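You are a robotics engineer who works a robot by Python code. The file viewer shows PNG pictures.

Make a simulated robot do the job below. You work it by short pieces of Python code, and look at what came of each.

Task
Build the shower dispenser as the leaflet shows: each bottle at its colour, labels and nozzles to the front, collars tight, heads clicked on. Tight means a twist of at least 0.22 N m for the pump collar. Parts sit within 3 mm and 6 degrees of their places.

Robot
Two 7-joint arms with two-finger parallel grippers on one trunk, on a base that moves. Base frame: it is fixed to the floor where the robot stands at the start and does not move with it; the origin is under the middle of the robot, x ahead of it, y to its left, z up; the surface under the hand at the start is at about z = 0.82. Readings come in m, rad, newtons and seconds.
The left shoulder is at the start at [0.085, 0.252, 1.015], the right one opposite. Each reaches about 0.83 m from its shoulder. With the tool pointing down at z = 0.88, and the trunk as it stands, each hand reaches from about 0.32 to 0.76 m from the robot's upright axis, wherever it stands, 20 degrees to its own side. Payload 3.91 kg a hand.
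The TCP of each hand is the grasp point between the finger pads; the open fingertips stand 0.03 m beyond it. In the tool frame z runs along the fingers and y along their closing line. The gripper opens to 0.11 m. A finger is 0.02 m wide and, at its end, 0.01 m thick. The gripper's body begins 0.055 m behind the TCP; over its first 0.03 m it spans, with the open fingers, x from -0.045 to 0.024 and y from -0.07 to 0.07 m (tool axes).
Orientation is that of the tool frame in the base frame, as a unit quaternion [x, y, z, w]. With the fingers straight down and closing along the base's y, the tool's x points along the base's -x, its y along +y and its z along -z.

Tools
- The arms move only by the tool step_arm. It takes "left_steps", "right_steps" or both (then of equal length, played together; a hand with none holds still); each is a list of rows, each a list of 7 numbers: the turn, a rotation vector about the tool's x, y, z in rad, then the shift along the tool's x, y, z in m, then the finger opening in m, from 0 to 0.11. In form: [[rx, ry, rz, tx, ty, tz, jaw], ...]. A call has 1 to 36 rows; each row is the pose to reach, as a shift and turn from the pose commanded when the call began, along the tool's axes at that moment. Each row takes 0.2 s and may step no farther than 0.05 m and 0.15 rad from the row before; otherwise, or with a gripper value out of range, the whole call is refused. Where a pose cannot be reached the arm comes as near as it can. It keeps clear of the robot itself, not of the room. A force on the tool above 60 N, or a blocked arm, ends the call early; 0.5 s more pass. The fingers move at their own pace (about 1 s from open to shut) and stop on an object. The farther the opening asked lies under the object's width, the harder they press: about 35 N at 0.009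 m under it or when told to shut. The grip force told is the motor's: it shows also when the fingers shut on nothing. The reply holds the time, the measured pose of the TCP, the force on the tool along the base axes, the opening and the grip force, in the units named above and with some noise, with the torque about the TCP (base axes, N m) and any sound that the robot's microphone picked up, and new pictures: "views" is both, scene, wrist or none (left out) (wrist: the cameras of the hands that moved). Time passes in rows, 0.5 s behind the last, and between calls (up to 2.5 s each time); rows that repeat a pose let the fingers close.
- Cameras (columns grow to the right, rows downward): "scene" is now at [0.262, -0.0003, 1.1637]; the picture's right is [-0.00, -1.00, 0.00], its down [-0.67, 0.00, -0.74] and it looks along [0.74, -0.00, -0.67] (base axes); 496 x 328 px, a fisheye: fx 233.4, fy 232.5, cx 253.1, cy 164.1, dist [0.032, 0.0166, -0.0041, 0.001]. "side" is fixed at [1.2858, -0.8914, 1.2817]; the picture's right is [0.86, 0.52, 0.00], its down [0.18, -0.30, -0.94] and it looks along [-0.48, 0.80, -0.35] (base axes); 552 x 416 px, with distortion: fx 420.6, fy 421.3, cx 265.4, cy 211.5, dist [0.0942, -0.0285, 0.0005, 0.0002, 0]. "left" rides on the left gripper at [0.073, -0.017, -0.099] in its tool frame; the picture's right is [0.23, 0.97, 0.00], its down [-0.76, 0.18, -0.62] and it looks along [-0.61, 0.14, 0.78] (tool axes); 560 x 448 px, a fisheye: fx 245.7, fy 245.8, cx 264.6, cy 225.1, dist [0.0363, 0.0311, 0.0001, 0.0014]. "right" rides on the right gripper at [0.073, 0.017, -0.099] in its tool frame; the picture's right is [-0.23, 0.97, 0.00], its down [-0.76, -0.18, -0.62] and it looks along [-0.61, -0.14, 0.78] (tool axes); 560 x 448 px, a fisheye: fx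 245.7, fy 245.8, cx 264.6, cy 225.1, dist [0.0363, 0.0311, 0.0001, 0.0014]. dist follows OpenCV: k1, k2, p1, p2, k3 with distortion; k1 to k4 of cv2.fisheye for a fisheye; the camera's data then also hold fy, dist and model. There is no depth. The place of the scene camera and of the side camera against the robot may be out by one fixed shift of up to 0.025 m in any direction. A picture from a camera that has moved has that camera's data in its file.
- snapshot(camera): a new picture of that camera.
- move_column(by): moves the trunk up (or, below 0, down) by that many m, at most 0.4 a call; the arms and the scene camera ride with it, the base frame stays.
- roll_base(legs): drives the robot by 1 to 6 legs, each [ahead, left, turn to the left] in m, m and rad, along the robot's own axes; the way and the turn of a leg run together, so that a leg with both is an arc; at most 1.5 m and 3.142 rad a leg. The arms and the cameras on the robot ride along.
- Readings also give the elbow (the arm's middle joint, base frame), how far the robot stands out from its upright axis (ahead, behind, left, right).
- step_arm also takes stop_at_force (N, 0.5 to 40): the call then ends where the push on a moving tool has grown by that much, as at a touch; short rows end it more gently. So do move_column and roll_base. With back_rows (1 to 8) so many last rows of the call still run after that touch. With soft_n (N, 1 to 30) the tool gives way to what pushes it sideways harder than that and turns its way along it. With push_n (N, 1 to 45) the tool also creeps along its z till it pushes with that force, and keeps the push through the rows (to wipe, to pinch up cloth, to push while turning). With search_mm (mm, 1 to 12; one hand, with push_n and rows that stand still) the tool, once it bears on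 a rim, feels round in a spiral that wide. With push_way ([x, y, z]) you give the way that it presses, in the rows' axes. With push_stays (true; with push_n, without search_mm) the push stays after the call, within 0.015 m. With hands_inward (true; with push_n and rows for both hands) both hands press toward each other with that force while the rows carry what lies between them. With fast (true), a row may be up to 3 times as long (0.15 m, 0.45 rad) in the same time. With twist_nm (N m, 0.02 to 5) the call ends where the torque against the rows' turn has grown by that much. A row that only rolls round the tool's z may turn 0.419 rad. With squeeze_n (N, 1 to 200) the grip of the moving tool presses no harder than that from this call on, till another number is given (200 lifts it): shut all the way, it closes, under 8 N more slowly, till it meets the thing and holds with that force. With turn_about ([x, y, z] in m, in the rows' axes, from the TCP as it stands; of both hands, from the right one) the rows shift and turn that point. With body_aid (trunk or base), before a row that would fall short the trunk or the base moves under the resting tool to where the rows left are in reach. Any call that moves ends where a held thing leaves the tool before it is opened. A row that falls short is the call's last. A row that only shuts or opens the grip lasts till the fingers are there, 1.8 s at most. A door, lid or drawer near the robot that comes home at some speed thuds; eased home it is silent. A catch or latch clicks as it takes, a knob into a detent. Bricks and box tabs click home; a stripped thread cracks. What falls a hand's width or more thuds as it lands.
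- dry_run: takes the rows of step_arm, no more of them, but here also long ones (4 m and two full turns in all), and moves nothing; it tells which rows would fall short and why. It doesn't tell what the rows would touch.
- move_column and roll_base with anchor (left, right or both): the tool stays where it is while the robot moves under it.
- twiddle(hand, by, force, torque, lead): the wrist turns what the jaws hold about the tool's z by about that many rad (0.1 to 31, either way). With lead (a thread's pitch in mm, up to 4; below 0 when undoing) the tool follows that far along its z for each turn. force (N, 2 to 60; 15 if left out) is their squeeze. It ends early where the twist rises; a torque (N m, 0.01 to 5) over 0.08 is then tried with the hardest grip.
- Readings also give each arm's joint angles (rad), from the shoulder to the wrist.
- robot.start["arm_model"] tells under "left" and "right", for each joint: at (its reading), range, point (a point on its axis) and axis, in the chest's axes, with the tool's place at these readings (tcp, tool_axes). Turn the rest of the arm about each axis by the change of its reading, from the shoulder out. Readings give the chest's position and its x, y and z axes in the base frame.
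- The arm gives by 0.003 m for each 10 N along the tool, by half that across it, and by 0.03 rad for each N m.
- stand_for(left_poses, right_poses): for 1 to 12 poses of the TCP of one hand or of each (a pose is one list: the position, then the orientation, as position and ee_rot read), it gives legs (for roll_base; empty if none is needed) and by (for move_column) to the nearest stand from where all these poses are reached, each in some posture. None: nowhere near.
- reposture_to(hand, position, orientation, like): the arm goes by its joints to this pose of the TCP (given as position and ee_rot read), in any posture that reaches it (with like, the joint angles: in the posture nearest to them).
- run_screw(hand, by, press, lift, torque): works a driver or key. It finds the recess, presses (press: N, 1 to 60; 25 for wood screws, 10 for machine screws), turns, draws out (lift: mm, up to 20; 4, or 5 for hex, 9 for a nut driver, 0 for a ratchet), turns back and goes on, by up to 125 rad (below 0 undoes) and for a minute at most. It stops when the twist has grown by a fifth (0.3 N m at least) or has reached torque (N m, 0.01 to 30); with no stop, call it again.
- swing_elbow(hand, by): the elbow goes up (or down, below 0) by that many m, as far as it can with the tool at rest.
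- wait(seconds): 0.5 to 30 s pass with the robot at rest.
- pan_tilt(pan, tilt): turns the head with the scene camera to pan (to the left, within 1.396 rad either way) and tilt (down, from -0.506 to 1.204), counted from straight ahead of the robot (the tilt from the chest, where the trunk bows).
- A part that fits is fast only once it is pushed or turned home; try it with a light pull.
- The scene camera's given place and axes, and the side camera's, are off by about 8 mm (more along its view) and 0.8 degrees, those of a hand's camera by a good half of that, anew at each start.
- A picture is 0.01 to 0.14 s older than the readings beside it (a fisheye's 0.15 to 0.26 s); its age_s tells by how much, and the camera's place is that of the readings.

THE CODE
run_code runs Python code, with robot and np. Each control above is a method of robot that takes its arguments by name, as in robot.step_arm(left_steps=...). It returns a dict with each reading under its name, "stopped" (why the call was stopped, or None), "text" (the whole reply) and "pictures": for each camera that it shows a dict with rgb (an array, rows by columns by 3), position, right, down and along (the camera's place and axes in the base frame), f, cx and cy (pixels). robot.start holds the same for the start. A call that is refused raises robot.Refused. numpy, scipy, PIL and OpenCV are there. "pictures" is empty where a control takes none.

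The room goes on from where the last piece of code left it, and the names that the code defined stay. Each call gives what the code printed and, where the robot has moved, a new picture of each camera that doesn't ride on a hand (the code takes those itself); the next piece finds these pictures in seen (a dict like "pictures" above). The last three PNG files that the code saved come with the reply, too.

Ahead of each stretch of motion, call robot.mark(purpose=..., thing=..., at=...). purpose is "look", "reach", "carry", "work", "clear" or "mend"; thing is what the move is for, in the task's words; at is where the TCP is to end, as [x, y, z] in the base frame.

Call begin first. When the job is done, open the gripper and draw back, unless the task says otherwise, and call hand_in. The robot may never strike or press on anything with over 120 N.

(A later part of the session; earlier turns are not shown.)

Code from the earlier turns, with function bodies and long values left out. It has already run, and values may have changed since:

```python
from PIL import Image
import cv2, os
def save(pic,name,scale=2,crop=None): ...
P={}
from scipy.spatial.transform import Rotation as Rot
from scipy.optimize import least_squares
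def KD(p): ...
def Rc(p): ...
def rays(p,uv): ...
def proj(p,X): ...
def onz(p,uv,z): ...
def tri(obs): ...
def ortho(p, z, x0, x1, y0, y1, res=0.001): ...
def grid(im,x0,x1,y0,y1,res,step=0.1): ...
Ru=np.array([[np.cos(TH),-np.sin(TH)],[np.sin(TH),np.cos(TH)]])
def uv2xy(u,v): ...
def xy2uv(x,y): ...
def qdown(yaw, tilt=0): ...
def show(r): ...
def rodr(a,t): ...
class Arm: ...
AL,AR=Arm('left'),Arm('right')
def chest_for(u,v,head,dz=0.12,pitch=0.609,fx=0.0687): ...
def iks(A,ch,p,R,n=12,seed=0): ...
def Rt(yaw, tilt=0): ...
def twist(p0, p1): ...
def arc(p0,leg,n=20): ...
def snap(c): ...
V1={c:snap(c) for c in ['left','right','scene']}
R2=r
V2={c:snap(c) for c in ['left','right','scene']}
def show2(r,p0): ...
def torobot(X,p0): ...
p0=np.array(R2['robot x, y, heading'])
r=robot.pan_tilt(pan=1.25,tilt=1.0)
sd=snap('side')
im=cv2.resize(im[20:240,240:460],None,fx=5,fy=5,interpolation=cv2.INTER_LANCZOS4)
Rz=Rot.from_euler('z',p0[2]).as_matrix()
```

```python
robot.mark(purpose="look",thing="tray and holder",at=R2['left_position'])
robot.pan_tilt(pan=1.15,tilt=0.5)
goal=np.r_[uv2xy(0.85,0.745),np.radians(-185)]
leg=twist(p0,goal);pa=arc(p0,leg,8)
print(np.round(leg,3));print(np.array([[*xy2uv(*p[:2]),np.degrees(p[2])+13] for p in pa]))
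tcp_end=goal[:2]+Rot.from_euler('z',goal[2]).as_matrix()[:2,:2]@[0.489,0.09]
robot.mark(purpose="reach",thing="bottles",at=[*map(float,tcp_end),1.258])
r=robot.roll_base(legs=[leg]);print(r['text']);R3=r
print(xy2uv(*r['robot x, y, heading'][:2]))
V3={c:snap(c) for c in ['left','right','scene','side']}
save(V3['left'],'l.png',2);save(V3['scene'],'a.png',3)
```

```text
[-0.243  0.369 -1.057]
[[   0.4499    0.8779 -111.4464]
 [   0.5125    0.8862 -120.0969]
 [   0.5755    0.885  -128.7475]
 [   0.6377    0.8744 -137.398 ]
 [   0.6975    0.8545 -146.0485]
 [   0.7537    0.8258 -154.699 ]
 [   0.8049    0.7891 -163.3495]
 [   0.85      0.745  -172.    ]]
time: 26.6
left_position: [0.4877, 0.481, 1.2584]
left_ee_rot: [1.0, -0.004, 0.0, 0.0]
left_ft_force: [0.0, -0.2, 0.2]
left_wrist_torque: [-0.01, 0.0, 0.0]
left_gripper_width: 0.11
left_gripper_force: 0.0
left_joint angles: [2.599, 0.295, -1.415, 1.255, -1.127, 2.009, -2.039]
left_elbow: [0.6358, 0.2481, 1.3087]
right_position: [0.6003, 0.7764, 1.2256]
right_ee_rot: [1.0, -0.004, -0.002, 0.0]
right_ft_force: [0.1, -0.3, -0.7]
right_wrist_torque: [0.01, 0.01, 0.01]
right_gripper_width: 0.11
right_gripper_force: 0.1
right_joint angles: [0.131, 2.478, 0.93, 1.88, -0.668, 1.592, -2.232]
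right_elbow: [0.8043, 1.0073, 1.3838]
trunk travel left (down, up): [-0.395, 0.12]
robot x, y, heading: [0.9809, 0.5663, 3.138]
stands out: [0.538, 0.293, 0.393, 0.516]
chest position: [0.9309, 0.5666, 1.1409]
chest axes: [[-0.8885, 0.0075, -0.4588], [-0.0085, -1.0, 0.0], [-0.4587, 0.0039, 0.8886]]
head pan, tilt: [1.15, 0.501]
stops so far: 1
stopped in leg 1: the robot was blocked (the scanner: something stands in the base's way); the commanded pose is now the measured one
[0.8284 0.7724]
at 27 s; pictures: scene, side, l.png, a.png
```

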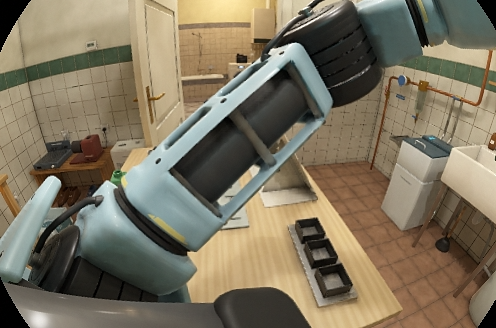

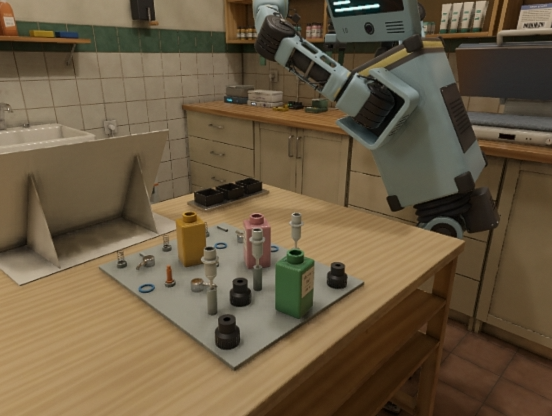

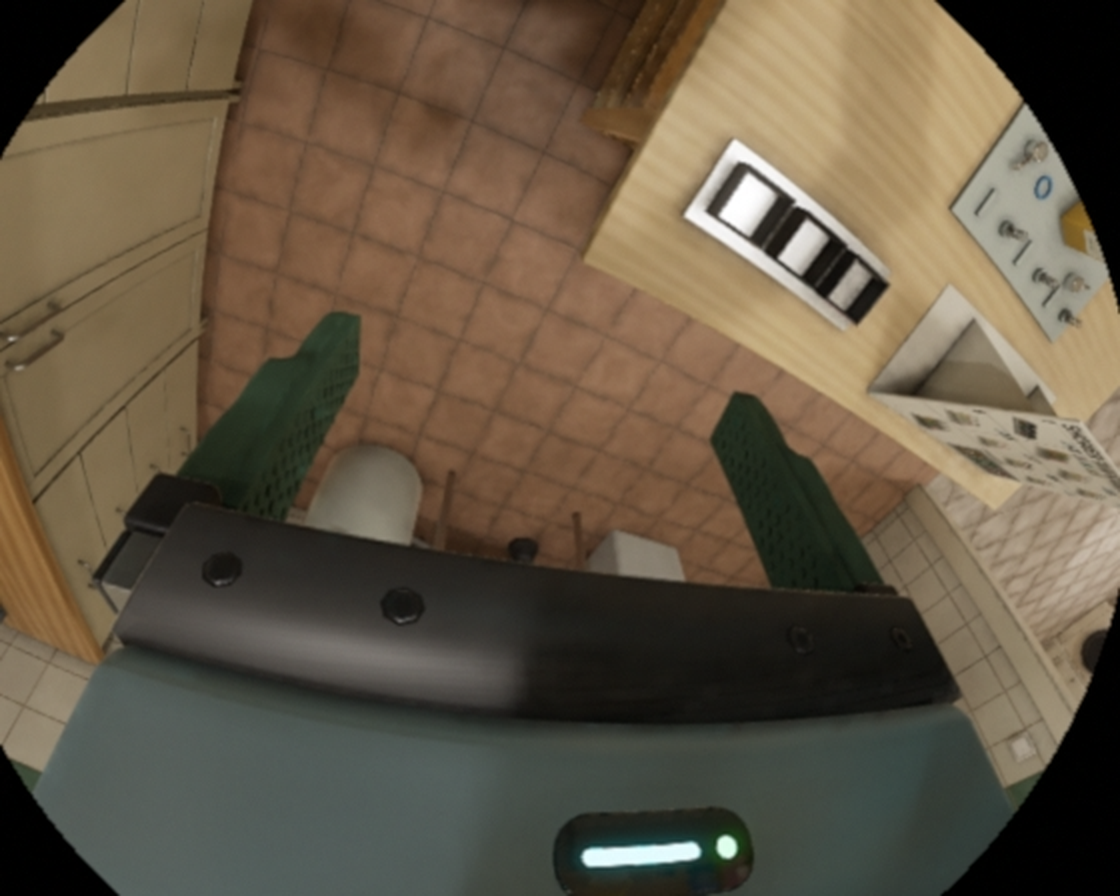

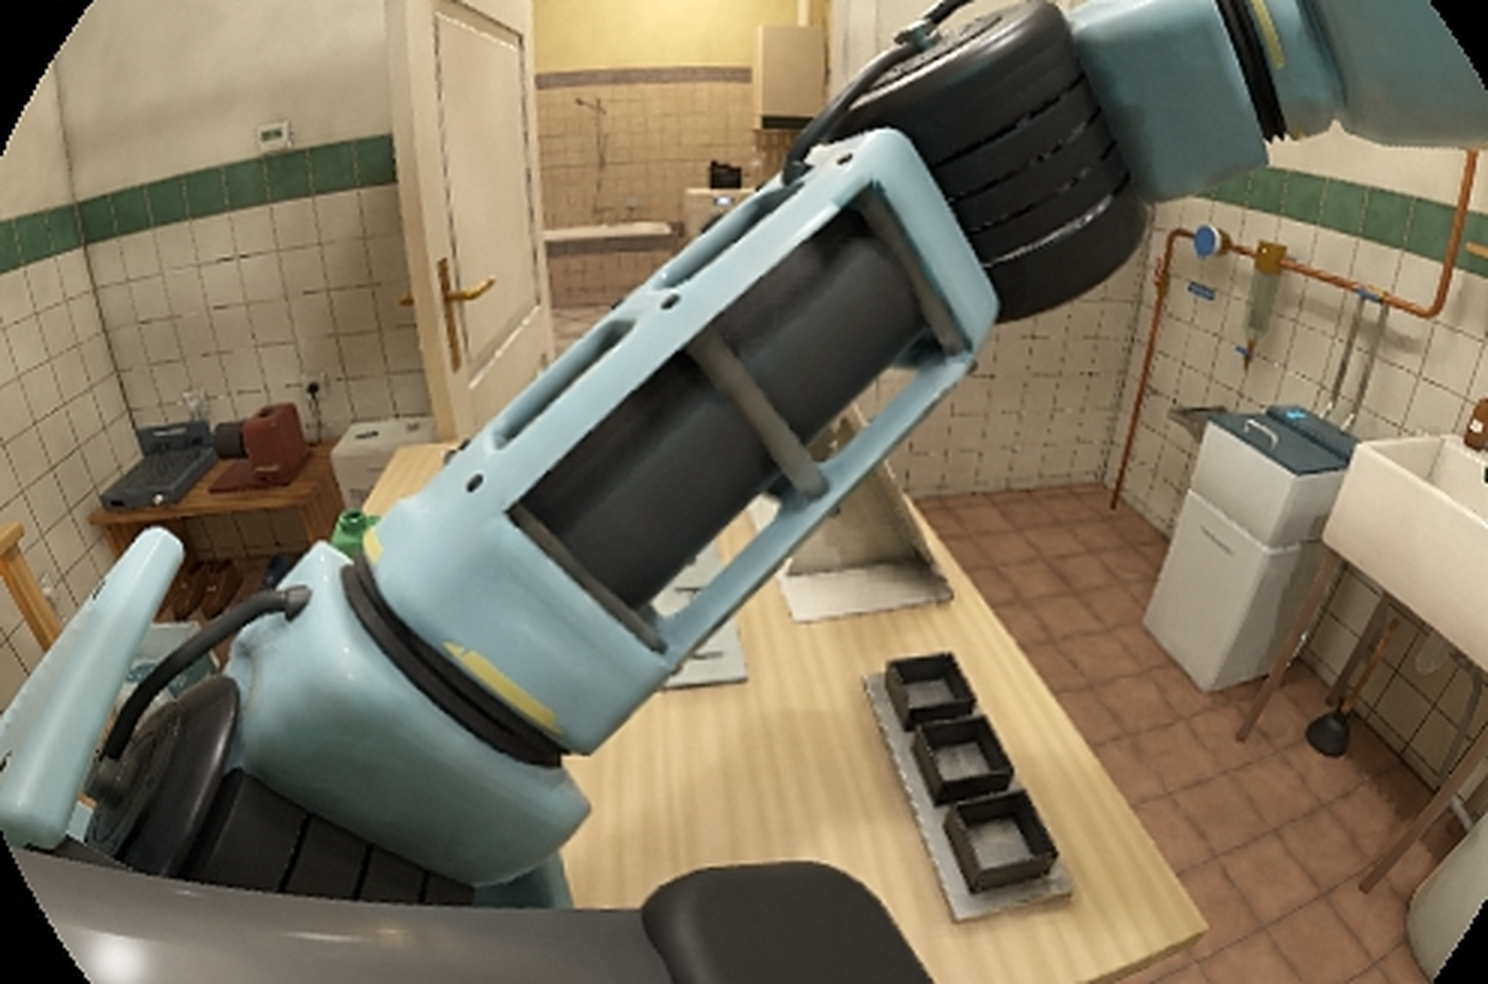

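```python
R1={'left_position':[0.4888,0.0896,1.2574],'left_ee_rot':[0,1,0,-0.001],'right_position':[0.3799,-0.2073,1.2255],'right_ee_rot':[0,1,0,0]}
for V,rd in ((P,robot.start),(V1,R1),(V2,R2),(V3,R3)):
    for h in ('left','right'):
        Rr=Rot.from_quat(rd[h+'_ee_rot']).as_matrix()
        print(h,Rr.T@(V[h]['position']-rd[h+'_position']),Rot.from_matrix(Rr.T@Rc(V[h])).as_rotvec())
for i in range(3):
    p=snap('left');print(p['position'],p['along'],p['right'],p['rd'])
def chest(rd): return np.array(rd['chest position']),Rc(dict(zip(['right','down','along'],rd['chest axes'])))
for rd in (robot.start,R2,R3):
    c=chest(rd);x,R,pts,_=AL.fk(rd['left_joint angles']);print(c[0]+c[1]@x-rd['left_position'],c[0]+c[1]@pts[3]-rd['left_elbow'])
c=chest(R3);sh=c[0]+c[1]@AL.pt[1];print('shoulder',sh,xy2uv(*sh[:2]))
```

```text
left [ 0.0749 -0.0196 -0.1007] [-0.5681 -0.4511  1.2867]
right [ 0.073   0.0154 -0.0989] [-0.4802 -0.6047  1.7235]
left [ 0.0731 -0.0171 -0.0972] [-0.567  -0.4498  1.2874]
right [ 0.074   0.0167 -0.0977] [-0.481  -0.6023  1.7216]
left [ 0.0724 -0.0163 -0.0985] [-0.5658 -0.4501  1.2885]
right [ 0.0733  0.0174 -0.0984] [-0.4784 -0.6041  1.7193]
left [ 0.0743 -0.0171 -0.0987] [-0.5668 -0.4518  1.2878]
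right [ 0.0739  0.0191 -0.099 ] [-0.476  -0.602   1.7232]
[0.5621 0.4975 1.3571] [-0.6087 -0.1354 -0.7818] [ 0.2186 -0.9759 -0.0012] {'stopped': None, 'taken': ''}
[0.5621 0.4975 1.3571] [-0.6087 -0.1354 -0.7818] [ 0.2186 -0.9759 -0.0012] {'stopped': None, 'taken': ''}
[0.5621 0.4975 1.3571] [-0.6087 -0.1354 -0.7818] [ 0.2186 -0.9759 -0.0012] {'stopped': None, 'taken': ''}
[-0.0001 -0.0005  0.002 ] [0.0009 0.0019 0.0026]
[-0.0005 -0.0012  0.0004] [ 0.0005  0.0028 -0.0005]
[0.0014 0.0002 0.0007] [-0.0015  0.0006 -0.0016]
shoulder [0.911  0.3148 1.1317] [0.8168 0.5116]
at 27 s; pictures: none, as the robot has not moved
```

```python
def px(s,o=(0,0)): return lambda U,V:((U+0.5)/s-0.5+o[0],(V+0.5)/s-0.5+o[1])
for c in P: P[c]['name']=c if c!='scene_leaf' else 'scene'
OBS=[]
def add(p,f,**kw):
    for k,v in kw.items(): OBS.append((p,k,np.array(f(*v))))
f2=px(2)
add(P['left'],f2,hNR=(524,116),hFR=(470,226),hNL=(788,284),hFL=(730,360),tNL=(401,324),TNL=(890,233),s1=(322,479),s3=(94,352),ny=(131,431))
add(V1['left'],f2,hNR=(525,116),hFR=(483,202),hNL=(741,246),hFL=(694,310),tNL=(424,283),TNL=(827,205),s1=(351,420),s3=(153,310),ny=(197,365))
add(V2['left'],f2,hNL=(586,141),hFL=(681,137),hNR=(601,373),TNL=(475,88),tNL=(759,370),tFL=(1013,351),tNR=(729,548),s1=(894,377),s2=(823,429),np_=(936,465),ng=(1000,487),p1=(993,442),c1=(1005,393))
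add(V3['left'],f2,hFL=(735,139),hNL=(684,214),hNR=(843,329),TNL=(584,261),TNR=(996,510),tNL=(951,208),tNR=(1052,341),s2=(1043,187))
add(V1['right'],f2,hNR=(799,198),hFR=(778,283),hNL=(977,240),TNL=(1034,173),TNR=(146,141),s3=(464,470),s2=(640,443),s1=(681,500),ny=(573,515))
add(V2['right'],f2,TNL=(747,182),hNL=(850,203),hFL=(920,170),hNR=(888,384),tNL=(1003,333),tNR=(994,484),s2=(1061,358))
add(P['right'],f2,TNR=(66,161),hNR=(863,226),hFR=(832,329),hNL=(1053,278))
add(P['side'],px(4,(80,160)),tNR=(77,430),tFR=(617,832),tFL=(1136,488),tNL=(575,250),s3=(267,511),s2=(562,341),s1=(770,354),ny=(439,215),np_=(707,222),ng=(862,370),p1=(866,216),c1=(1032,419),hFR=(502,194),hNR=(430,171),hFL=(756,123))
add(V3['scene'],px(3),hFL=(953,918),hNL=(1072,893),hFR=(864,676),TNL=(1208,932),tNL=(747,679),ng=(351,516))
add(P['scene'],px(1),hNL=(98,213),hNR=(226,262),hFR=(245,211),tNL=(271,173),TNL=(51,245),s1=(296,119),s2=(323,146))
CAL={c:np.zeros(6) for c in ['left','right','scene','side']}
def corr(p,c=None,n=np.zeros(6)):
    c=CAL[p['name']] if c is None else c
    R=Rc(p);q=dict(p);q['position']=np.array(p['position'])+R@c[:3]+n[:3]+(c[6:9] if len(c)>6 else 0)
    R2_=Rot.from_rotvec(n[3:]).as_matrix()@R@Rot.from_rotvec(c[3:6]).as_matrix();q['right'],q['down'],q['along']=R2_.T;return q
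def BA(OBS,sp=0.001,sr=0.002,spx=0.5):
    views=[];[views.append(p) for p,_,_ in OBS if not any(p is v for v in views)]
    names=sorted({k for _,k,_ in OBS});cams=['left','right','scene','side']
    X0=[]
    for k in names:
        o=[(p,uv) for p,kk,uv in OBS if kk==k];X0.append(tri(o)[0] if len(o)>1 else onz(o[0][0],[o[0][1]],0.825)[0])
    grp=[[(names.index(k),uv) for p,k,uv in OBS if p is v] for v in views]
    def un(x): return {c:x[9*i:9*i+9] for i,c in enumerate(cams)},x[36:36+6*len(views)].reshape(-1,6),x[36+6*len(views):].reshape(-1,3)
    def f(x):
        C,N,X=un(x);r=[]
        for v,g,n in zip(views,grp,N): r.append(((proj(corr(v,C[v['name']],n),X[[i for i,_ in g]])-np.array([u for _,u in g]))/spx).ravel())
        r.append((N/np.r_[[sp]*3,[sr]*3]).ravel())
        for c in cams: r.append(C[c]/(np.r_[[0.004]*3,[0.006]*3,[1e-5]*3] if c in('left','right') else np.r_[[0.008]*3,[0.01]*3,[0.015]*3]))
        return np.concatenate(r)
    s=least_squares(f,np.r_[np.zeros(36+6*len(views)),np.ravel(X0)],loss='soft_l1',f_scale=2,x_scale=0.001)
    C,N,X=un(s.x);sd=np.sqrt(np.diag(np.linalg.pinv(s.jac.T@s.jac)))
    res=s.fun[:2*len(OBS)]*spx;print('rms px',res.std(),'max',abs(res).max())
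    return C,dict(zip(names,X)),N,un(sd)
C,X,N,SD=BA(OBS)
for c in C: print(c,C[c],'\n   sd',SD[0][c][:6])
for k,v in X.items(): print(k,v,xy2uv(*v[:2]))
print(N)
```

```text
rms px 0.33582670917155943 max 1.6043708785344393
left [-0.0069  0.0017  0.005  -0.0019 -0.0052  0.0086  0.      0.     -0.    ] 
   sd [0.0015 0.0025 0.0028 0.0032 0.0027 0.0033]
right [-0.0022 -0.0004 -0.0041 -0.0025 -0.0017 -0.0013 -0.     -0.      0.    ] 
   sd [0.0025 0.0027 0.0029 0.0035 0.003  0.0032]
scene [-0.0075 -0.0079  0.0143 -0.0056 -0.0124 -0.0173  0.0016  0.0141 -0.0006] 
   sd [0.0031 0.0071 0.0054 0.0053 0.0047 0.0036]
side [ 0.0028  0.0015 -0.0002  0.0003 -0.0047  0.0004  0.0101  0.003  -0.0046] 
   sd [0.0074 0.0072 0.0073 0.0042 0.0044 0.0046]
TNL [0.4137 0.4126 0.8193] [0.3103 0.4951]
TNR [ 0.1903 -0.5868  0.8254] [ 0.3174 -0.529 ]
c1 [ 1.023  -0.1563  0.8703] [1.032  0.0778]
hFL [0.5853 0.2975 0.8318] [0.5034 0.4215]
hFR [0.5185 0.0388 0.8336] [0.4965 0.1544]
hNL [0.4942 0.323  0.8304] [0.4089 0.4258]
hNR [0.4251 0.0632 0.83  ] [0.4    0.1572]
ng [ 0.9903 -0.2826  0.9426] [ 1.0285 -0.0526]
np_ [ 0.8353 -0.1667  0.9438] [0.8514 0.0254]
ny [ 0.7025 -0.235   0.9441] [ 0.7374 -0.0709]
p1 [ 0.9209 -0.1457  0.9574] [0.9301 0.0652]
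s1 [ 0.8289 -0.0889  0.8311] [0.8277 0.0998]
s2 [ 0.7101 -0.1397  0.8315] [0.7233 0.0236]
s3 [ 0.7037 -0.3754  0.8307] [ 0.7701 -0.2075]
tFL [ 1.0687 -0.1198  0.8267] [1.0682 0.1237]
tFR [ 0.9303 -0.3946  0.7474] [ 0.9953 -0.1752]
tNL [ 0.6217 -0.0096  0.826 ] [0.6079 0.1305]
tNR [ 0.539  -0.3588  0.8245] [ 0.6059 -0.2284]
[[ 0.0005  0.0005 -0.001   0.0005  0.0001  0.0013]
 [-0.0003 -0.0006  0.0014 -0.0008 -0.0002 -0.001 ]
 [-0.0001  0.     -0.0001 -0.0006 -0.0009 -0.0004]
 [-0.0001  0.0001 -0.0002  0.0007  0.0001 -0.0009]
 [-0.0001 -0.0001  0.0001 -0.0002 -0.0002  0.0003]
 [ 0.0001 -0.      0.0002  0.0001  0.     -0.0011]
 [-0.     -0.     -0.0001  0.     -0.0001  0.0008]
 [ 0.      0.     -0.     -0.      0.0001  0.0002]
 [-0.0001 -0.0001 -0.0006  0.0009  0.0003  0.0009]
 [ 0.0002  0.0002  0.0006  0.0003 -0.0004 -0.0003]]
at 27 s; pictures: none, as the robot has not moved
```

```python
CAL=C
sdc=corr(P['side']);f4=px(4,(80,160))
def U(X): X=np.atleast_2d(X);return np.c_[X[:,:2]@Ru,X[:,2]]
for k,v in dict(green=[(783,597),(873,632),(935,588)],yellow=[(393,400),(420,425),(503,413)],pink=[(657,415),(682,436),(763,426)]).items():
    w=onz(sdc,[f4(*a) for a in v],0.826);d=np.diff(w,axis=0);print(k,w.round(4).tolist(),np.linalg.norm(d,axis=1),np.degrees(np.arctan2(d[:,1],d[:,0])))
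for k,(a,z) in dict(p3base=((529,610),0.826),p2base=((711,516),0.826),c3=((588,636),0.870),c2=((640,482),0.870),c1=((1032,419),0.87),p3=((519,354),0.957),p2=((710,279),0.957),p1=((866,216),0.957),spr3=((167,420),0.83),spr2=((347,355),0.83),pis3=((360,497),0.83),h3=((278,392),0.845),h2=((468,486),0.845),tFR=((617,832),0.826)).items():
    w=onz(sdc,[f4(*a)],z);print(k,w[0],U(w)[0])
B=(0.5,1.12,-0.52,0.05,0.0006)
for n,p in zip('abc',[V1['left'],V1['right'],V2['left']]):
    Image.fromarray(grid(ortho(corr(p),0.826,*B),*B)).save(n+'.png')
```

```text
green [[0.9615, -0.3015, 0.826], [1.01, -0.304, 0.826], [1.0189, -0.2576, 0.826]] [0.0486 0.0473] [-3.0341 79.1693]
yellow [[0.6677, -0.2453, 0.826], [0.7017, -0.2605, 0.826], [0.7326, -0.2254, 0.826]] [0.0372 0.0467] [-24.091  48.624]
pink [[0.8094, -0.1823, 0.826], [0.8352, -0.1956, 0.826], [0.8678, -0.1623, 0.826]] [0.0291 0.0466] [-27.3559  45.6457]
p3base [ 0.8662 -0.371   0.826 ] [ 0.9275 -0.1666  0.826 ]
p2base [ 0.8942 -0.2584  0.826 ] [ 0.9295 -0.0506  0.826 ]
c3 [ 0.9404 -0.4236  0.87  ] [ 1.0116 -0.2012  0.87  ]
c2 [ 0.8884 -0.3115  0.87  ] [ 0.9357 -0.1037  0.87  ]
c1 [ 1.0232 -0.1552  0.87  ] [1.0319 0.079  0.87  ]
p3 [ 0.8686 -0.3717  0.957 ] [ 0.9299 -0.1668  0.957 ]
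p2 [ 0.8953 -0.2589  0.957 ] [ 0.9306 -0.0509  0.957 ]
p1 [ 0.9205 -0.1448  0.957 ] [0.9295 0.0659 0.957 ]
spr3 [ 0.5819 -0.3327  0.83  ] [ 0.6419 -0.1933  0.83  ]
spr2 [ 0.6087 -0.2206  0.83  ] [ 0.6427 -0.078   0.83  ]
pis3 [ 0.7331 -0.3406  0.83  ] [ 0.791 -0.167  0.83 ]
h3 [ 0.6326 -0.2976  0.845 ] [ 0.6834 -0.1477  0.845 ]
h2 [ 0.7912 -0.3236  0.845 ] [ 0.8437 -0.1373  0.845 ]
tFR [ 0.9852 -0.4679  0.826 ] [ 1.0652 -0.2343  0.826 ]
at 27 s; pictures: a.png, b.png, c.png
```

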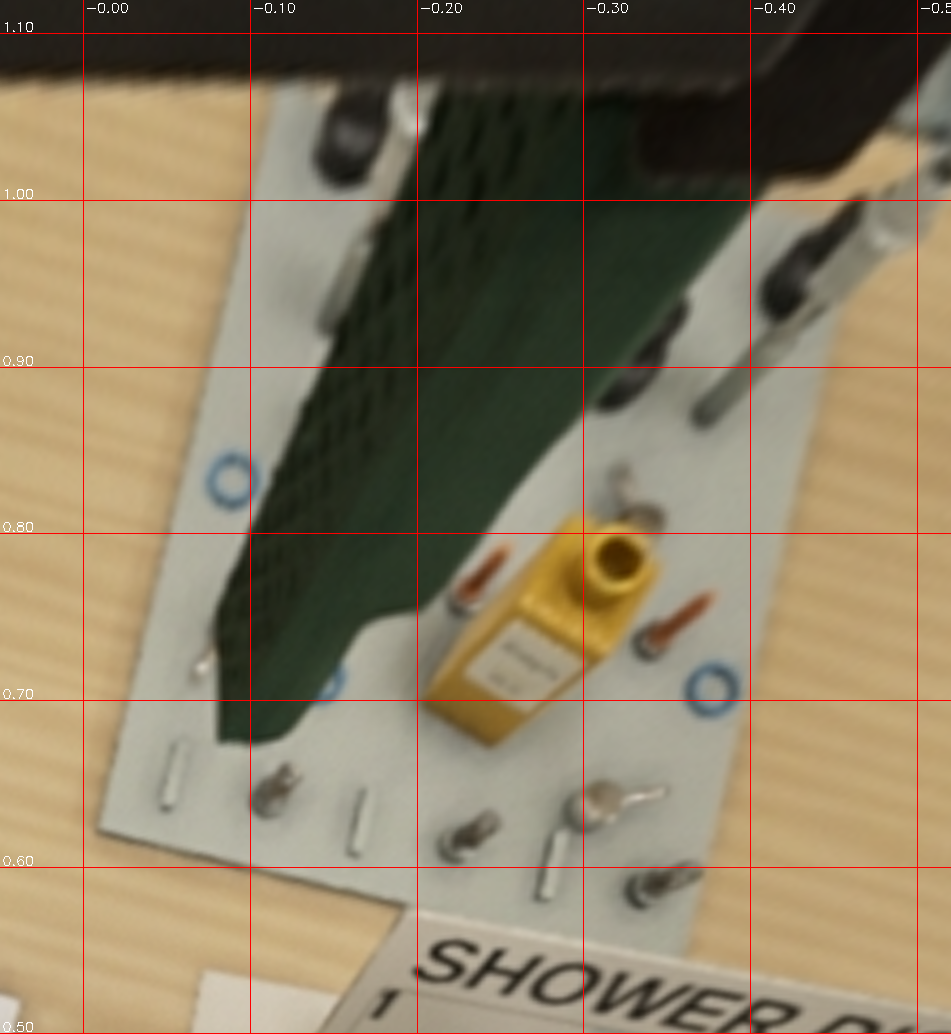

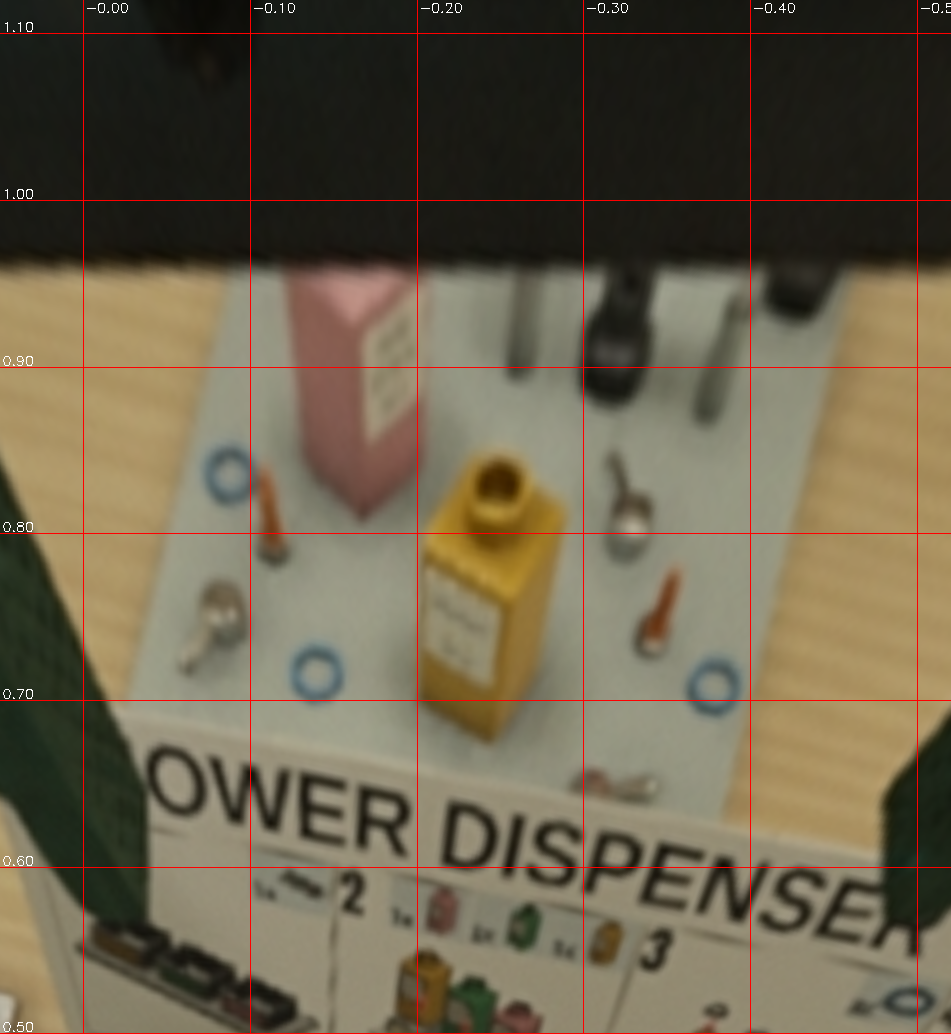

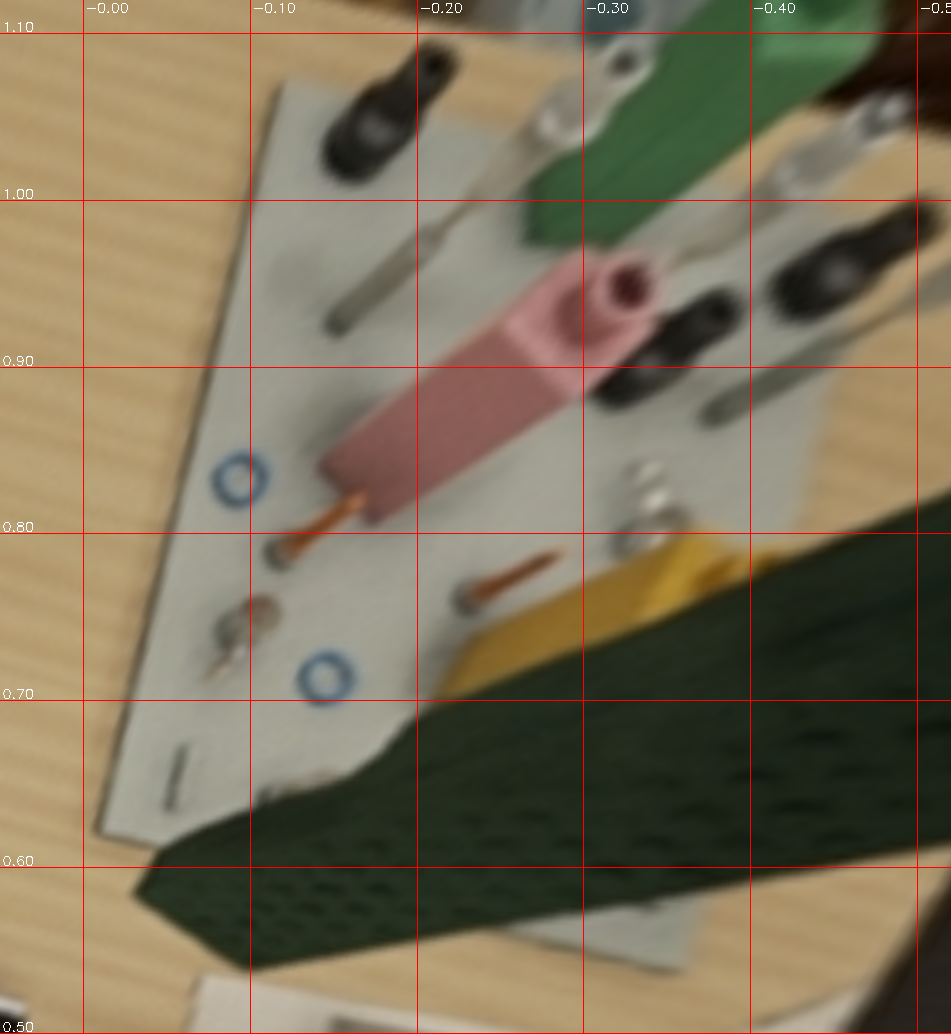

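```python
from scipy.interpolate import CubicSpline,PchipInterpolator
D=np.radians
CAM_T=np.array([0.073,-0.017,-0.099]);CAM_R=Rot.from_rotvec([-0.5669,-0.4507,1.2876]).as_matrix()
S={'p':np.array([0.4886,0.4811,1.2585]),'R':Rt(D(-0.45)),'yaw':D(-0.45),'tilt':0.,'jaw':0.11,'rd':R3}
SH=sh.copy()
def pol(r,az,z): return np.array([SH[0]+r*np.cos(D(az)),SH[1]+r*np.sin(D(az)),z])
def topol(p): d=np.array(p)-SH;return round(np.hypot(d[0],d[1]),3),round(np.degrees(np.arctan2(d[1],d[0]))%360,1)
def plan(wps,v=0.045,w=0.14,acc=0.016,jaw_span=None):
    """wps: list of (pos,yaw_deg,tilt_deg,jaw) -> list of (p,R,jaw,yaw,tilt), one per row"""
    K=[np.r_[S['p'],S['yaw'],S['tilt'],S['jaw']]]+[np.r_[p,D(y),D(t),j] for p,y,t,j in wps];K=np.array(K)
    ds=np.maximum.reduce([np.linalg.norm(np.diff(K[:,:3],axis=0),axis=1),np.hypot(*np.diff(K[:,3:5],axis=0).T)*v/w,np.full(len(K)-1,1e-5)])
    s=np.r_[0,np.cumsum(ds)];f=PchipInterpolator(s,K);ss=np.linspace(0,s[-1],800);Kf=f(ss)
    dl=np.maximum(np.linalg.norm(np.diff(Kf[:,:3],axis=0),axis=1),np.hypot(*np.diff(Kf[:,3:5],axis=0).T)*v/w)+1e-12
    L=np.r_[0,np.cumsum(dl)];T=L[-1]
    vel=np.minimum(v,np.minimum(np.sqrt(2*acc*(L[:-1]+dl/2)),np.sqrt(2*acc*0.6*np.maximum(T-L[:-1]-dl/2,1e-12))))
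    tt=np.r_[0,np.cumsum(dl/vel)];n=max(1,int(np.ceil(tt[-1])));si=np.interp(np.linspace(0,tt[-1],n+1)[1:],tt,ss)
    e=Rot.from_matrix(S['R']@Rt(S['yaw'],S['tilt']).T).as_rotvec()
    return [(k[:3],Rot.from_rotvec(e*(1-(i+1)/n)).as_matrix()@Rt(k[3],k[4]),float(np.clip(k[5],0,0.11)),k[3],k[4]) for i,k in enumerate(f(si))]
def rows_of(tr): 
    out=[];prev=np.zeros(3)
    for p,R,j,_,_ in tr:
        rv=Rot.from_matrix(S['R'].T@R).as_rotvec();out.append([*map(float,rv),*map(float,S['R'].T@(p-S['p'])),float(j)])
    return out
def meas(r):
    c=chest(r);x,R,_,_=AL.fk(r['left_joint angles']);ps=[np.array(r['left_position']),c[0]+c[1]@x];Rs=[Rot.from_quat(r['left_ee_rot']).as_matrix(),c[1]@R]
    if 'left' in r.get('pictures',{}):
        pc=r['pictures']['left'];Rk=Rc(pc)@CAM_R.T;Rs.append(Rk);ps.append(pc['position']-Rk@CAM_T)
    return np.array(ps),Rot.from_matrix(np.array(Rs))
def dry(tr):
    r=robot.dry_run(left_steps=rows_of(tr));return r['text']
GREEN=np.array([0.9903,-0.2826]);PINK=np.array([0.8353,-0.1667]);YELLOW=np.array([0.7025,-0.235])
tr=plan([(pol(0.42,205,1.18),32,0,0.10),(pol(0.46,245,1.12),62,0,0.09),(np.r_[GREEN,1.04],83,0,0.085)])
print(len(tr));print(dry(tr))
r=robot.dry_run(left_steps=rows_of(tr));print({k:v for k,v in r.items() if k!='text'})
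```

```text
26
left hand would fall short: row 12, 13, 14, 15, 16, 17, 18, 19, 20, 21, 22, 23, 24, 25, 26 (row 12: joint 1, 6 at its end (1 is at the shoulder); short by 0.046 m and 0.087 rad; another posture of the arm reaches the last pose; with body_aid the robot looks for a place from which the rows are in reach)
{'stopped': None, 'left hand would fall short': 'row 12, 13, 14, 15, 16, 17, 18, 19, 20, 21, 22, 23, 24, 25, 26 (row 12: joint 1, 6 at its end (1 is at the shoulder); short by 0.046 m and 0.087 rad; another posture of the arm reaches the last pose; with body_aid the robot looks for a place from which the rows are in reach)', 'pictures': {}}
at 27 s; pictures: scene, side
```

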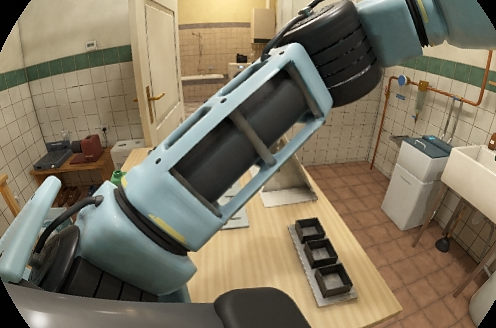

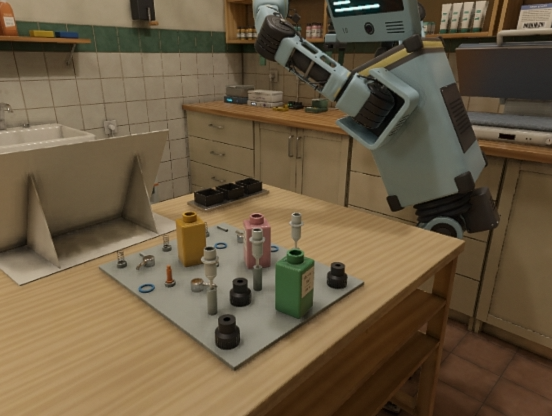

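```python
CH=chest(R3)
def ik_el(p,R,q,qpref=None,it=60,wl=1.0):
    # IK with null-space push away from the joint limits
    A=AL;pc=CH[1].T@(np.array(p)-CH[0]);Rcc=CH[1].T@R;q=np.array(q,float)
    for k in range(it):
        q,e=A.ik(pc,Rcc,q,8,0.0)
        x,Rx,pts,axs=A.fk(q);J=np.r_[np.cross(axs,x-pts).T,0.25*axs.T];n=np.linalg.svd(J)[2][-1]
        g=np.exp(-(q-A.lim[:,0])/0.25)-np.exp(-(A.lim[:,1]-q)/0.25);g[3]=0
        st=np.clip(0.3*(g@n),-0.08,0.08)
        if abs(st)<2e-3:break
        q=np.clip(q+st*n,A.lim[:,0],A.lim[:,1])
    q,e=A.ik(pc,Rcc,q,30,0.0);return q,e
def elbow(q): return CH[0]+CH[1]@AL.fk(q)[2][3]
qA=np.array(R3['left_joint angles']);qB=np.array([-0.3,2.2,1.1,1.7,-1.2,1.5,0.9])
HY=np.r_[uv2xy(0.455,0.37)];HP=np.r_[uv2xy(0.45,0.21)]
tests=[('hy lo',np.r_[HY,0.93],200,0),('hy hi',np.r_[HY,1.13],200,0),('hp hi',np.r_[HP,1.13],210,0),('hy hi t',np.r_[HY,1.13],200,25),('mid',pol(0.42,225,1.06),225,0),('mid hi',pol(0.42,225,1.13),225,0),('mid2',pol(0.48,245,1.1),245,0),('green',np.r_[GREEN,1.04],263,0),('greenlo',np.r_[GREEN,0.915],263,0),('pump1hi',np.r_[0.92,-0.145,1.1],270,0),('seal1',np.r_[0.829,-0.089,0.857],260,0),('seal3',np.r_[0.7037,-0.3754,0.855],253,30)]
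for n,p,y,t in tests:
    for b,q0 in (('A',np.r_[2.7,0.6,-1.5,1.5,-1.2,1.6,0.9]),('B',qB)):
        q,e=ik_el(p,Rt(D(y),D(t)),q0);print(n,b,np.round(q,2),'err %.3f'%e,'elbow',topol(elbow(q)),elbow(q)[2].round(2))
```

```text
hy lo A [ 2.13  1.11 -1.71  2.03 -1.57  1.5   1.28] err 0.000 elbow (np.float64(0.334), np.float64(238.1)) 1.14
hy lo B [-0.51  2.15  0.81  2.03 -1.4   1.21  1.25] err 0.000 elbow (np.float64(0.321), np.float64(235.5)) 1.22
hy hi A [ 2.59  1.02 -1.69  1.86 -1.19  1.82  1.23] err 0.000 elbow (np.float64(0.319), np.float64(236.6)) 1.23
hy hi B [-0.12  2.23  0.88  1.86 -1.02  1.57  1.1 ] err 0.000 elbow (np.float64(0.286), np.float64(240.1)) 1.3
hp hi A [ 2.6   1.14 -1.76  1.49 -1.36  1.9   0.9 ] err 0.000 elbow (np.float64(0.324), np.float64(243.2)) 1.21
hp hi B [-0.03  2.17  0.58  1.49 -1.05  1.6   0.78] err 0.000 elbow (np.float64(0.29), np.float64(245.2)) 1.3
hy hi t A [ 2.52  1.11 -1.54  2.16 -1.57  1.76  1.38] err 0.000 elbow (np.float64(0.324), np.float64(240.8)) 1.21
hy hi t B [-0.03  2.13  0.9   2.16 -1.42  1.44  1.35] err 0.000 elbow (np.float64(0.291), np.float64(247.0)) 1.3
mid A [ 1.66  1.65 -0.85  1.84 -1.45  1.89  1.01] err 0.000 elbow (np.float64(0.334), np.float64(268.8)) 1.15
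mid B [-0.37  1.51  1.25  1.84 -1.5   1.97  1.02] err 0.000 elbow (np.float64(0.334), np.float64(267.4)) 1.13
mid hi A [ 2.97  1.53 -1.98  1.74 -1.44  2.01  1.03] err 0.028 elbow (np.float64(0.333), np.float64(263.7)) 1.16
mid hi B [ 0.73  2.11 -0.18  1.73 -1.04  1.59  0.84] err 0.000 elbow (np.float64(0.288), np.float64(272.2)) 1.3
mid2 A [ 1.06  2.15 -0.71  1.52 -1.1   1.55  0.73] err 0.000 elbow (np.float64(0.298), np.float64(283.5)) 1.28
mid2 B [-1.15  1.31  2.08  1.54 -1.57  2.01  0.85] err 0.007 elbow (np.float64(0.334), np.float64(280.0)) 1.15
green A [ 1.37  2.17 -1.47  0.82 -0.98  1.49  0.1 ] err 0.000 elbow (np.float64(0.317), np.float64(293.0)) 1.24
green B [-0.97  1.1   2.05  0.82 -2.03  1.95  0.13] err 0.000 elbow (np.float64(0.334), np.float64(292.3)) 1.13
greenlo A [ 1.75  2.11 -1.77  0.89 -1.16  1.32  0.17] err 0.000 elbow (np.float64(0.332), np.float64(294.8)) 1.17
greenlo B [-0.73  1.    1.59  0.89 -1.93  1.7   0.18] err 0.000 elbow (np.float64(0.33), np.float64(295.8)) 1.08
pump1hi A [ 1.61  2.46 -1.15  1.61 -1.23  1.68  0.82] err 0.000 elbow (np.float64(0.314), np.float64(312.5)) 1.25
pump1hi B [-1.15  0.81  2.05  1.62 -1.51  2.01  0.89] err 0.000 elbow (np.float64(0.333), np.float64(308.2)) 1.16
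seal1 A [ 1.5   2.2  -1.67  1.9  -1.41  0.96  1.04] err 0.000 elbow (np.float64(0.323), np.float64(296.9)) 1.22
seal1 B [-0.7   0.79  1.24  1.9  -1.84  1.62  1.  ] err 0.000 elbow (np.float64(0.322), np.float64(306.3)) 1.04
seal3 A [ 1.5   1.47 -1.6   0.49 -1.23  0.76  0.31] err 0.000 elbow (np.float64(0.333), np.float64(260.4)) 1.1
seal3 B [ 0.7   1.37 -0.18  0.49 -1.86  0.92  0.31] err 0.000 elbow (np.float64(0.328), np.float64(261.7)) 1.07
at 27 s; pictures: none, as the robot has not moved
```

```python
cands={}
for z1,z2,t in [(1.12,1.08,-20),(1.10,1.06,0),(1.08,1.05,-15),(1.14,1.09,-30),(1.05,1.04,0)]:
    tr=plan([(pol(0.42,197,z1),25,t,0.10),(pol(0.45,240,z2),55,t,0.09),(np.r_[GREEN,1.04],83,0,0.085)])
    cands[(z1,z2,t)]=tr
    print(z1,z2,t,len(tr),dry(tr))
```

```text
1.12 1.08 -20 27 every row is in reach
1.1 1.06 0 27 every row is in reach
1.08 1.05 -15 27 every row is in reach
1.14 1.09 -30 27 every row is in reach
1.05 1.04 0 28 every row is in reach
at 27 s; pictures: scene, side
```

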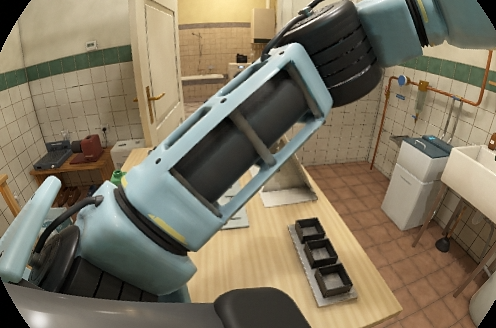

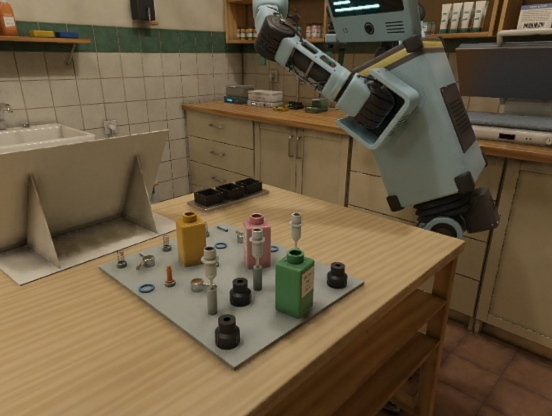

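```python
LTL,e1=tri([(corr(P['left']),(68.5,151.5)),(corr(V1['left']),f2(273,222)),(corr(P['scene']),(345,73)),(corr(P['side']),(168,130))])
LTR,e2=tri([(corr(P['right']),(38.5,282)),(corr(V1['right']),f2(175,434))])
print(LTL,U(LTL),e1,LTR,U(LTR),e2)
def grip_pts(jaw):
    pts=[]
    for s in(-1,1):
        for z in np.linspace(-0.05,0.03,5):
            th=0.01 if z>0.0 else 0.02
            for x in(-0.01,0.01): pts+= [[x,s*jaw/2,z],[x,s*(jaw/2+th),z]]
    for x in(-0.045,-0.01,0.024):
        for y in np.linspace(-0.07,0.07,7): pts+=[[x,y,-0.055],[x,y,-0.085]]
    for z in(-0.11,-0.15,-0.19,-0.24):
        for a in np.arange(0,6.28,0.785): pts.append([0.065*np.cos(a),0.075*np.sin(a),z])
    for d in np.r_[np.eye(3),-np.eye(3)]: pts.append(CAM_T+0.03*d)
    return np.array(pts)
def d_leaf(X):
    u=U(X);top=LTL[2];ul=U(LTL)[0]
    umax=np.interp(u[:,2],[0.82,top],[0.535,ul[0]+0.01])
    return np.sqrt(np.maximum(0,u[:,0]-umax)**2+np.maximum(0,0.32-u[:,0])**2+np.maximum(0,u[:,1]-ul[1])**2+np.maximum(0,u[:,2]-top)**2)
OBST={'green':(GREEN,0.036,0.946),'pink':(PINK,0.036,0.946),'yellow':(YELLOW,0.036,0.946),'p1':((0.9207,-0.145),0.015,0.958),'p2':((0.895,-0.2587),0.015,0.958),'p3':((0.868,-0.3715),0.015,0.958)}
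def clear(tr,skip=(),extra=None):
    out={}
    for i,(p,R,j,_,_) in enumerate(tr):
        G=grip_pts(j)
        if extra is not None: G=np.r_[G,extra]
        X=p+G@R.T;ds={'leaf':d_leaf(X).min(),'tray':X[:,2].min()-0.826}
        for k,(c,r,zt) in OBST.items():
            if k in skip: continue
            ds[k]=np.hypot(np.maximum(0,np.linalg.norm(X[:,:2]-np.array(c)[:2],axis=1)-r),np.maximum(0,X[:,2]-zt)).min()
        for k,d in ds.items():
            if k not in out or d<out[k][0]: out[k]=(round(float(d),3),i)
    return {k:v for k,v in sorted(out.items(),key=lambda a:a[1][0])[:5]}
LOG=[];LV=[]
def run(tr,views='wrist',verbose=True,fuse=0.0,**kw):
    rows=rows_of(tr)
    if views: kw['views']=views
    r=robot.step_arm(left_steps=rows,**kw)
    ps,Rs=meas(r);pm=ps.mean(0);Rm=Rs.mean().as_matrix()
    p,R,j,y,t=tr[-1]
    S.update(p=np.array(p),R=R,jaw=j,yaw=y,tilt=t,rd=r)
    dp=pm-p;dr=Rot.from_matrix(Rm@R.T).as_rotvec()
    extra={k:v for k,v in r.items() if k not in R2 and k not in('stops so far',)}
    if r['stopped'] or any(k in kw for k in('push_n','soft_n')): S.update(p=pm,R=Rm)
    S['pm']=pm;S['Rm']=Rm
    LOG.append((p,R,ps,Rs,r['left_joint angles']))
    if 'left' in r['pictures']:
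        v=r['pictures']['left'];v['name']='left';v['pm']=pm;v['Rm']=Rm;v['jaw']=r['left_gripper_width'];LV.append(v)
    if verbose:
        print('t %.1f'%r['time'],'pos',pm,'d mm',np.round(dp*1e3,1),'dr mrad',np.round(dr*1e3,1),'spread',np.round(ps.std(0)*1e3,1))
        print('  q',r['left_joint angles'],'elbow',r['left_elbow'],'chest z',r['chest position'][2])
        print('  F',r['left_ft_force'],'T',r['left_wrist_torque'],'jaw',r['left_gripper_width'],r['left_gripper_force'],'stopped:',r['stopped'],extra if extra else '','view',len(LV)-1)
    return r
tr=cands[(1.10,1.06,0)];print(clear(tr))
if min(v[0] for v in clear(tr).values())>0.03:
    robot.mark(purpose="reach",thing="green bottle",at=[*map(float,GREEN),0.915])
    r=run(tr);save(LV[-1],'l.png',2)
```

```text
[ 0.4995 -0.0672  1.0842] [[0.5018 0.0469 1.0842]] [array([ 2.5, -0.7]), array([-2.4, -0.4]), array([0. , 0.9]), array([ 0.6, -0.5])] [ 0.4167 -0.4754  1.0895] [[ 0.513  -0.3695  1.0895]] [array([0.2, 0.2]), array([-0.2, -0.1])]
{'p2': (0.053, 23), 'green': (0.064, 24), 'pink': (0.068, 21), 'leaf': (0.08, 14), 'p1': (0.08, 20)}
t 32.4 pos [ 0.9906 -0.2819  1.0394] d mm [ 0.3  0.7 -0.6] dr mrad [ 1.4  3.  -2.8] spread [0.5 0.4 0.7]
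  q [1.773, 2.135, -1.267, 0.834, -1.508, 1.721, -2.96] elbow [1.0521, 0.0181, 1.1818] chest z 1.1415
  F [0.0, -0.8, -0.1] T [0.01, 0.01, 0.0] jaw 0.0848 0.1 stopped: None {"left joints allow a turn about the tool's z of": [0.0, -5.934]} view 0
at 32 s; pictures: scene, side, l.png
```

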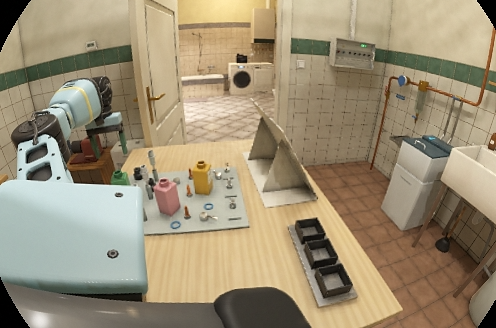

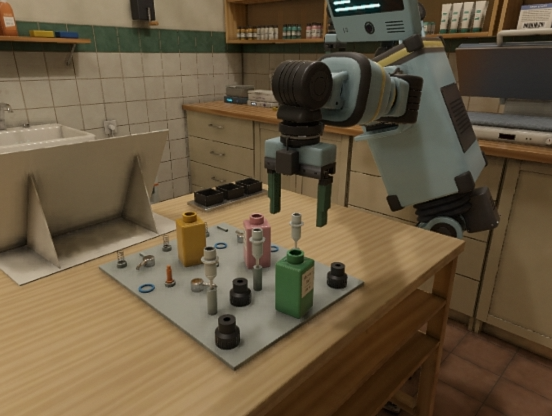

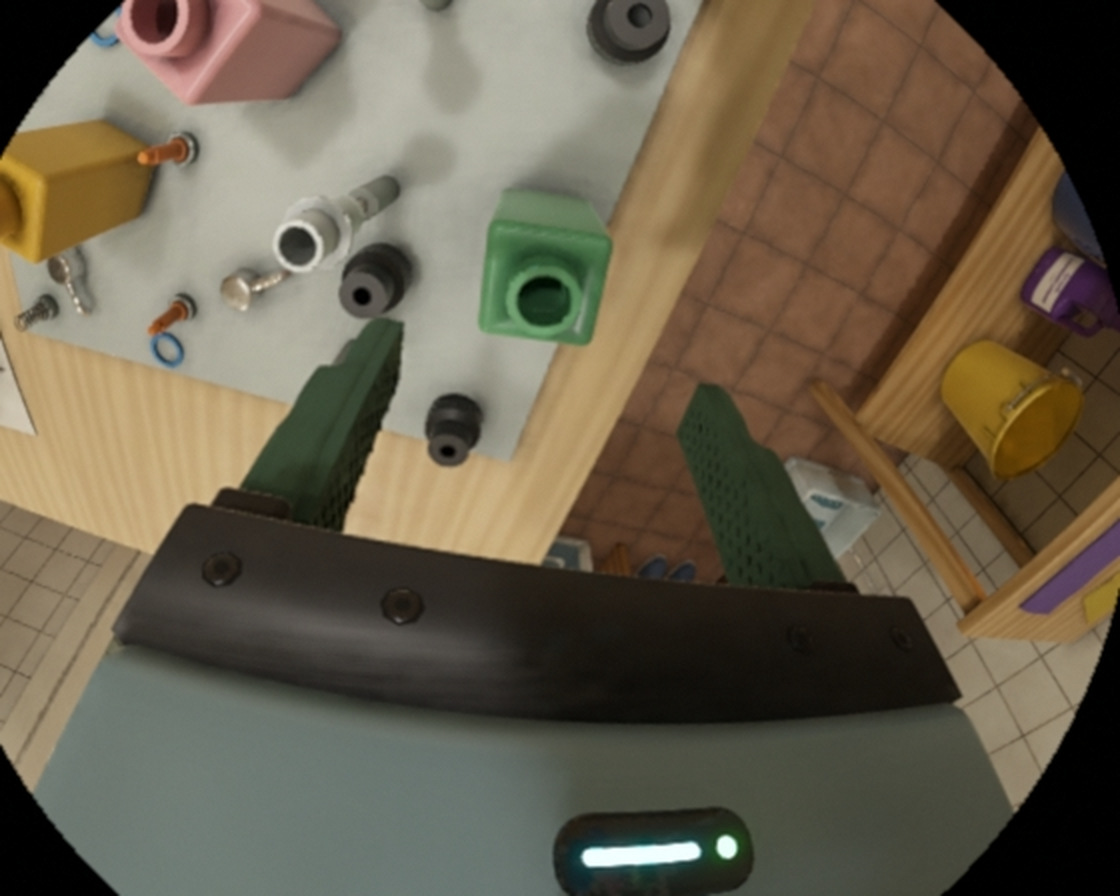

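```python
def zoom(p,box,s=8,pts=None,curves=None,gamma=1.0,tick=10):
    x0,y0,x1,y1=[int(round(b)) for b in box];x0=max(x0,0);y0=max(y0,0)
    im=p['rgb'][y0:y1,x0:x1].astype(np.float32)/255
    im=cv2.resize(im,None,fx=s,fy=s,interpolation=cv2.INTER_CUBIC);im=np.ascontiguousarray((np.clip(im,0,1)**gamma*255).astype(np.uint8))
    T=lambda uv:(np.atleast_2d(uv)-[x0,y0]+0.5)*s-0.5
    for u in range(x0+(-x0)%tick,x1,tick):
        U_=int(T([u,0])[0,0]);cv2.line(im,(U_,0),(U_,6),(255,255,0),1);cv2.putText(im,str(u),(U_-12,18),0,0.38,(255,255,0),1)
    for v in range(y0+(-y0)%tick,y1,tick):
        V_=int(T([0,v])[0,1]);cv2.line(im,(0,V_),(6,V_),(255,255,0),1);cv2.putText(im,str(v),(8,V_+4),0,0.38,(255,255,0),1)
    cols=[(255,0,0),(0,255,255),(255,0,255),(0,255,0),(255,160,0),(80,80,255)]
    for i,c in enumerate(curves or []):
        for q in T(c): cv2.circle(im,tuple(np.round(q*16).astype(int).tolist()),12,cols[i%6],-1,cv2.LINE_AA,4)
    if pts is not None:
        for q in T(pts): cv2.drawMarker(im,tuple(np.round(q).astype(int).tolist()),(255,0,0),cv2.MARKER_CROSS,9,1)
    return im
def out(name,*ims,axis=1):
    if axis==1: h=max(i.shape[0] for i in ims);ims=[np.pad(i,((0,h-i.shape[0]),(0,4),(0,0))) for i in ims]
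    else: w=max(i.shape[1] for i in ims);ims=[np.pad(i,((0,4),(0,w-i.shape[1]),(0,0))) for i in ims]
    Image.fromarray(np.concatenate(ims,axis)).save(name)
def toolcam(c=None):
    # the left camera in the tool frame
    p=dict(LV[0]);p['position']=CAM_T;p['right'],p['down'],p['along']=CAM_R.T;return corr(p,c)
tc=toolcam()
def fing(j): return proj(tc,[[x,s*j/2,z] for s in(-1,1) for x in(-0.01,0.01) for z in(0.03,0.0,-0.03)])
out('a.png',zoom(V1['left'],(120,145,200,225),8,fing(0.11),gamma=0.6),zoom(V1['left'],(345,185,425,265),8,fing(0.11),gamma=0.6))
out('b.png',zoom(LV[0],(140,145,220,225),8,fing(0.0848),gamma=0.6),zoom(LV[0],(325,180,405,260),8,fing(0.0848),gamma=0.6))
out('c.png',zoom(LV[0],(225,85,320,185),9))
```

```text
at 32 s; pictures: a.png, b.png, c.png
```

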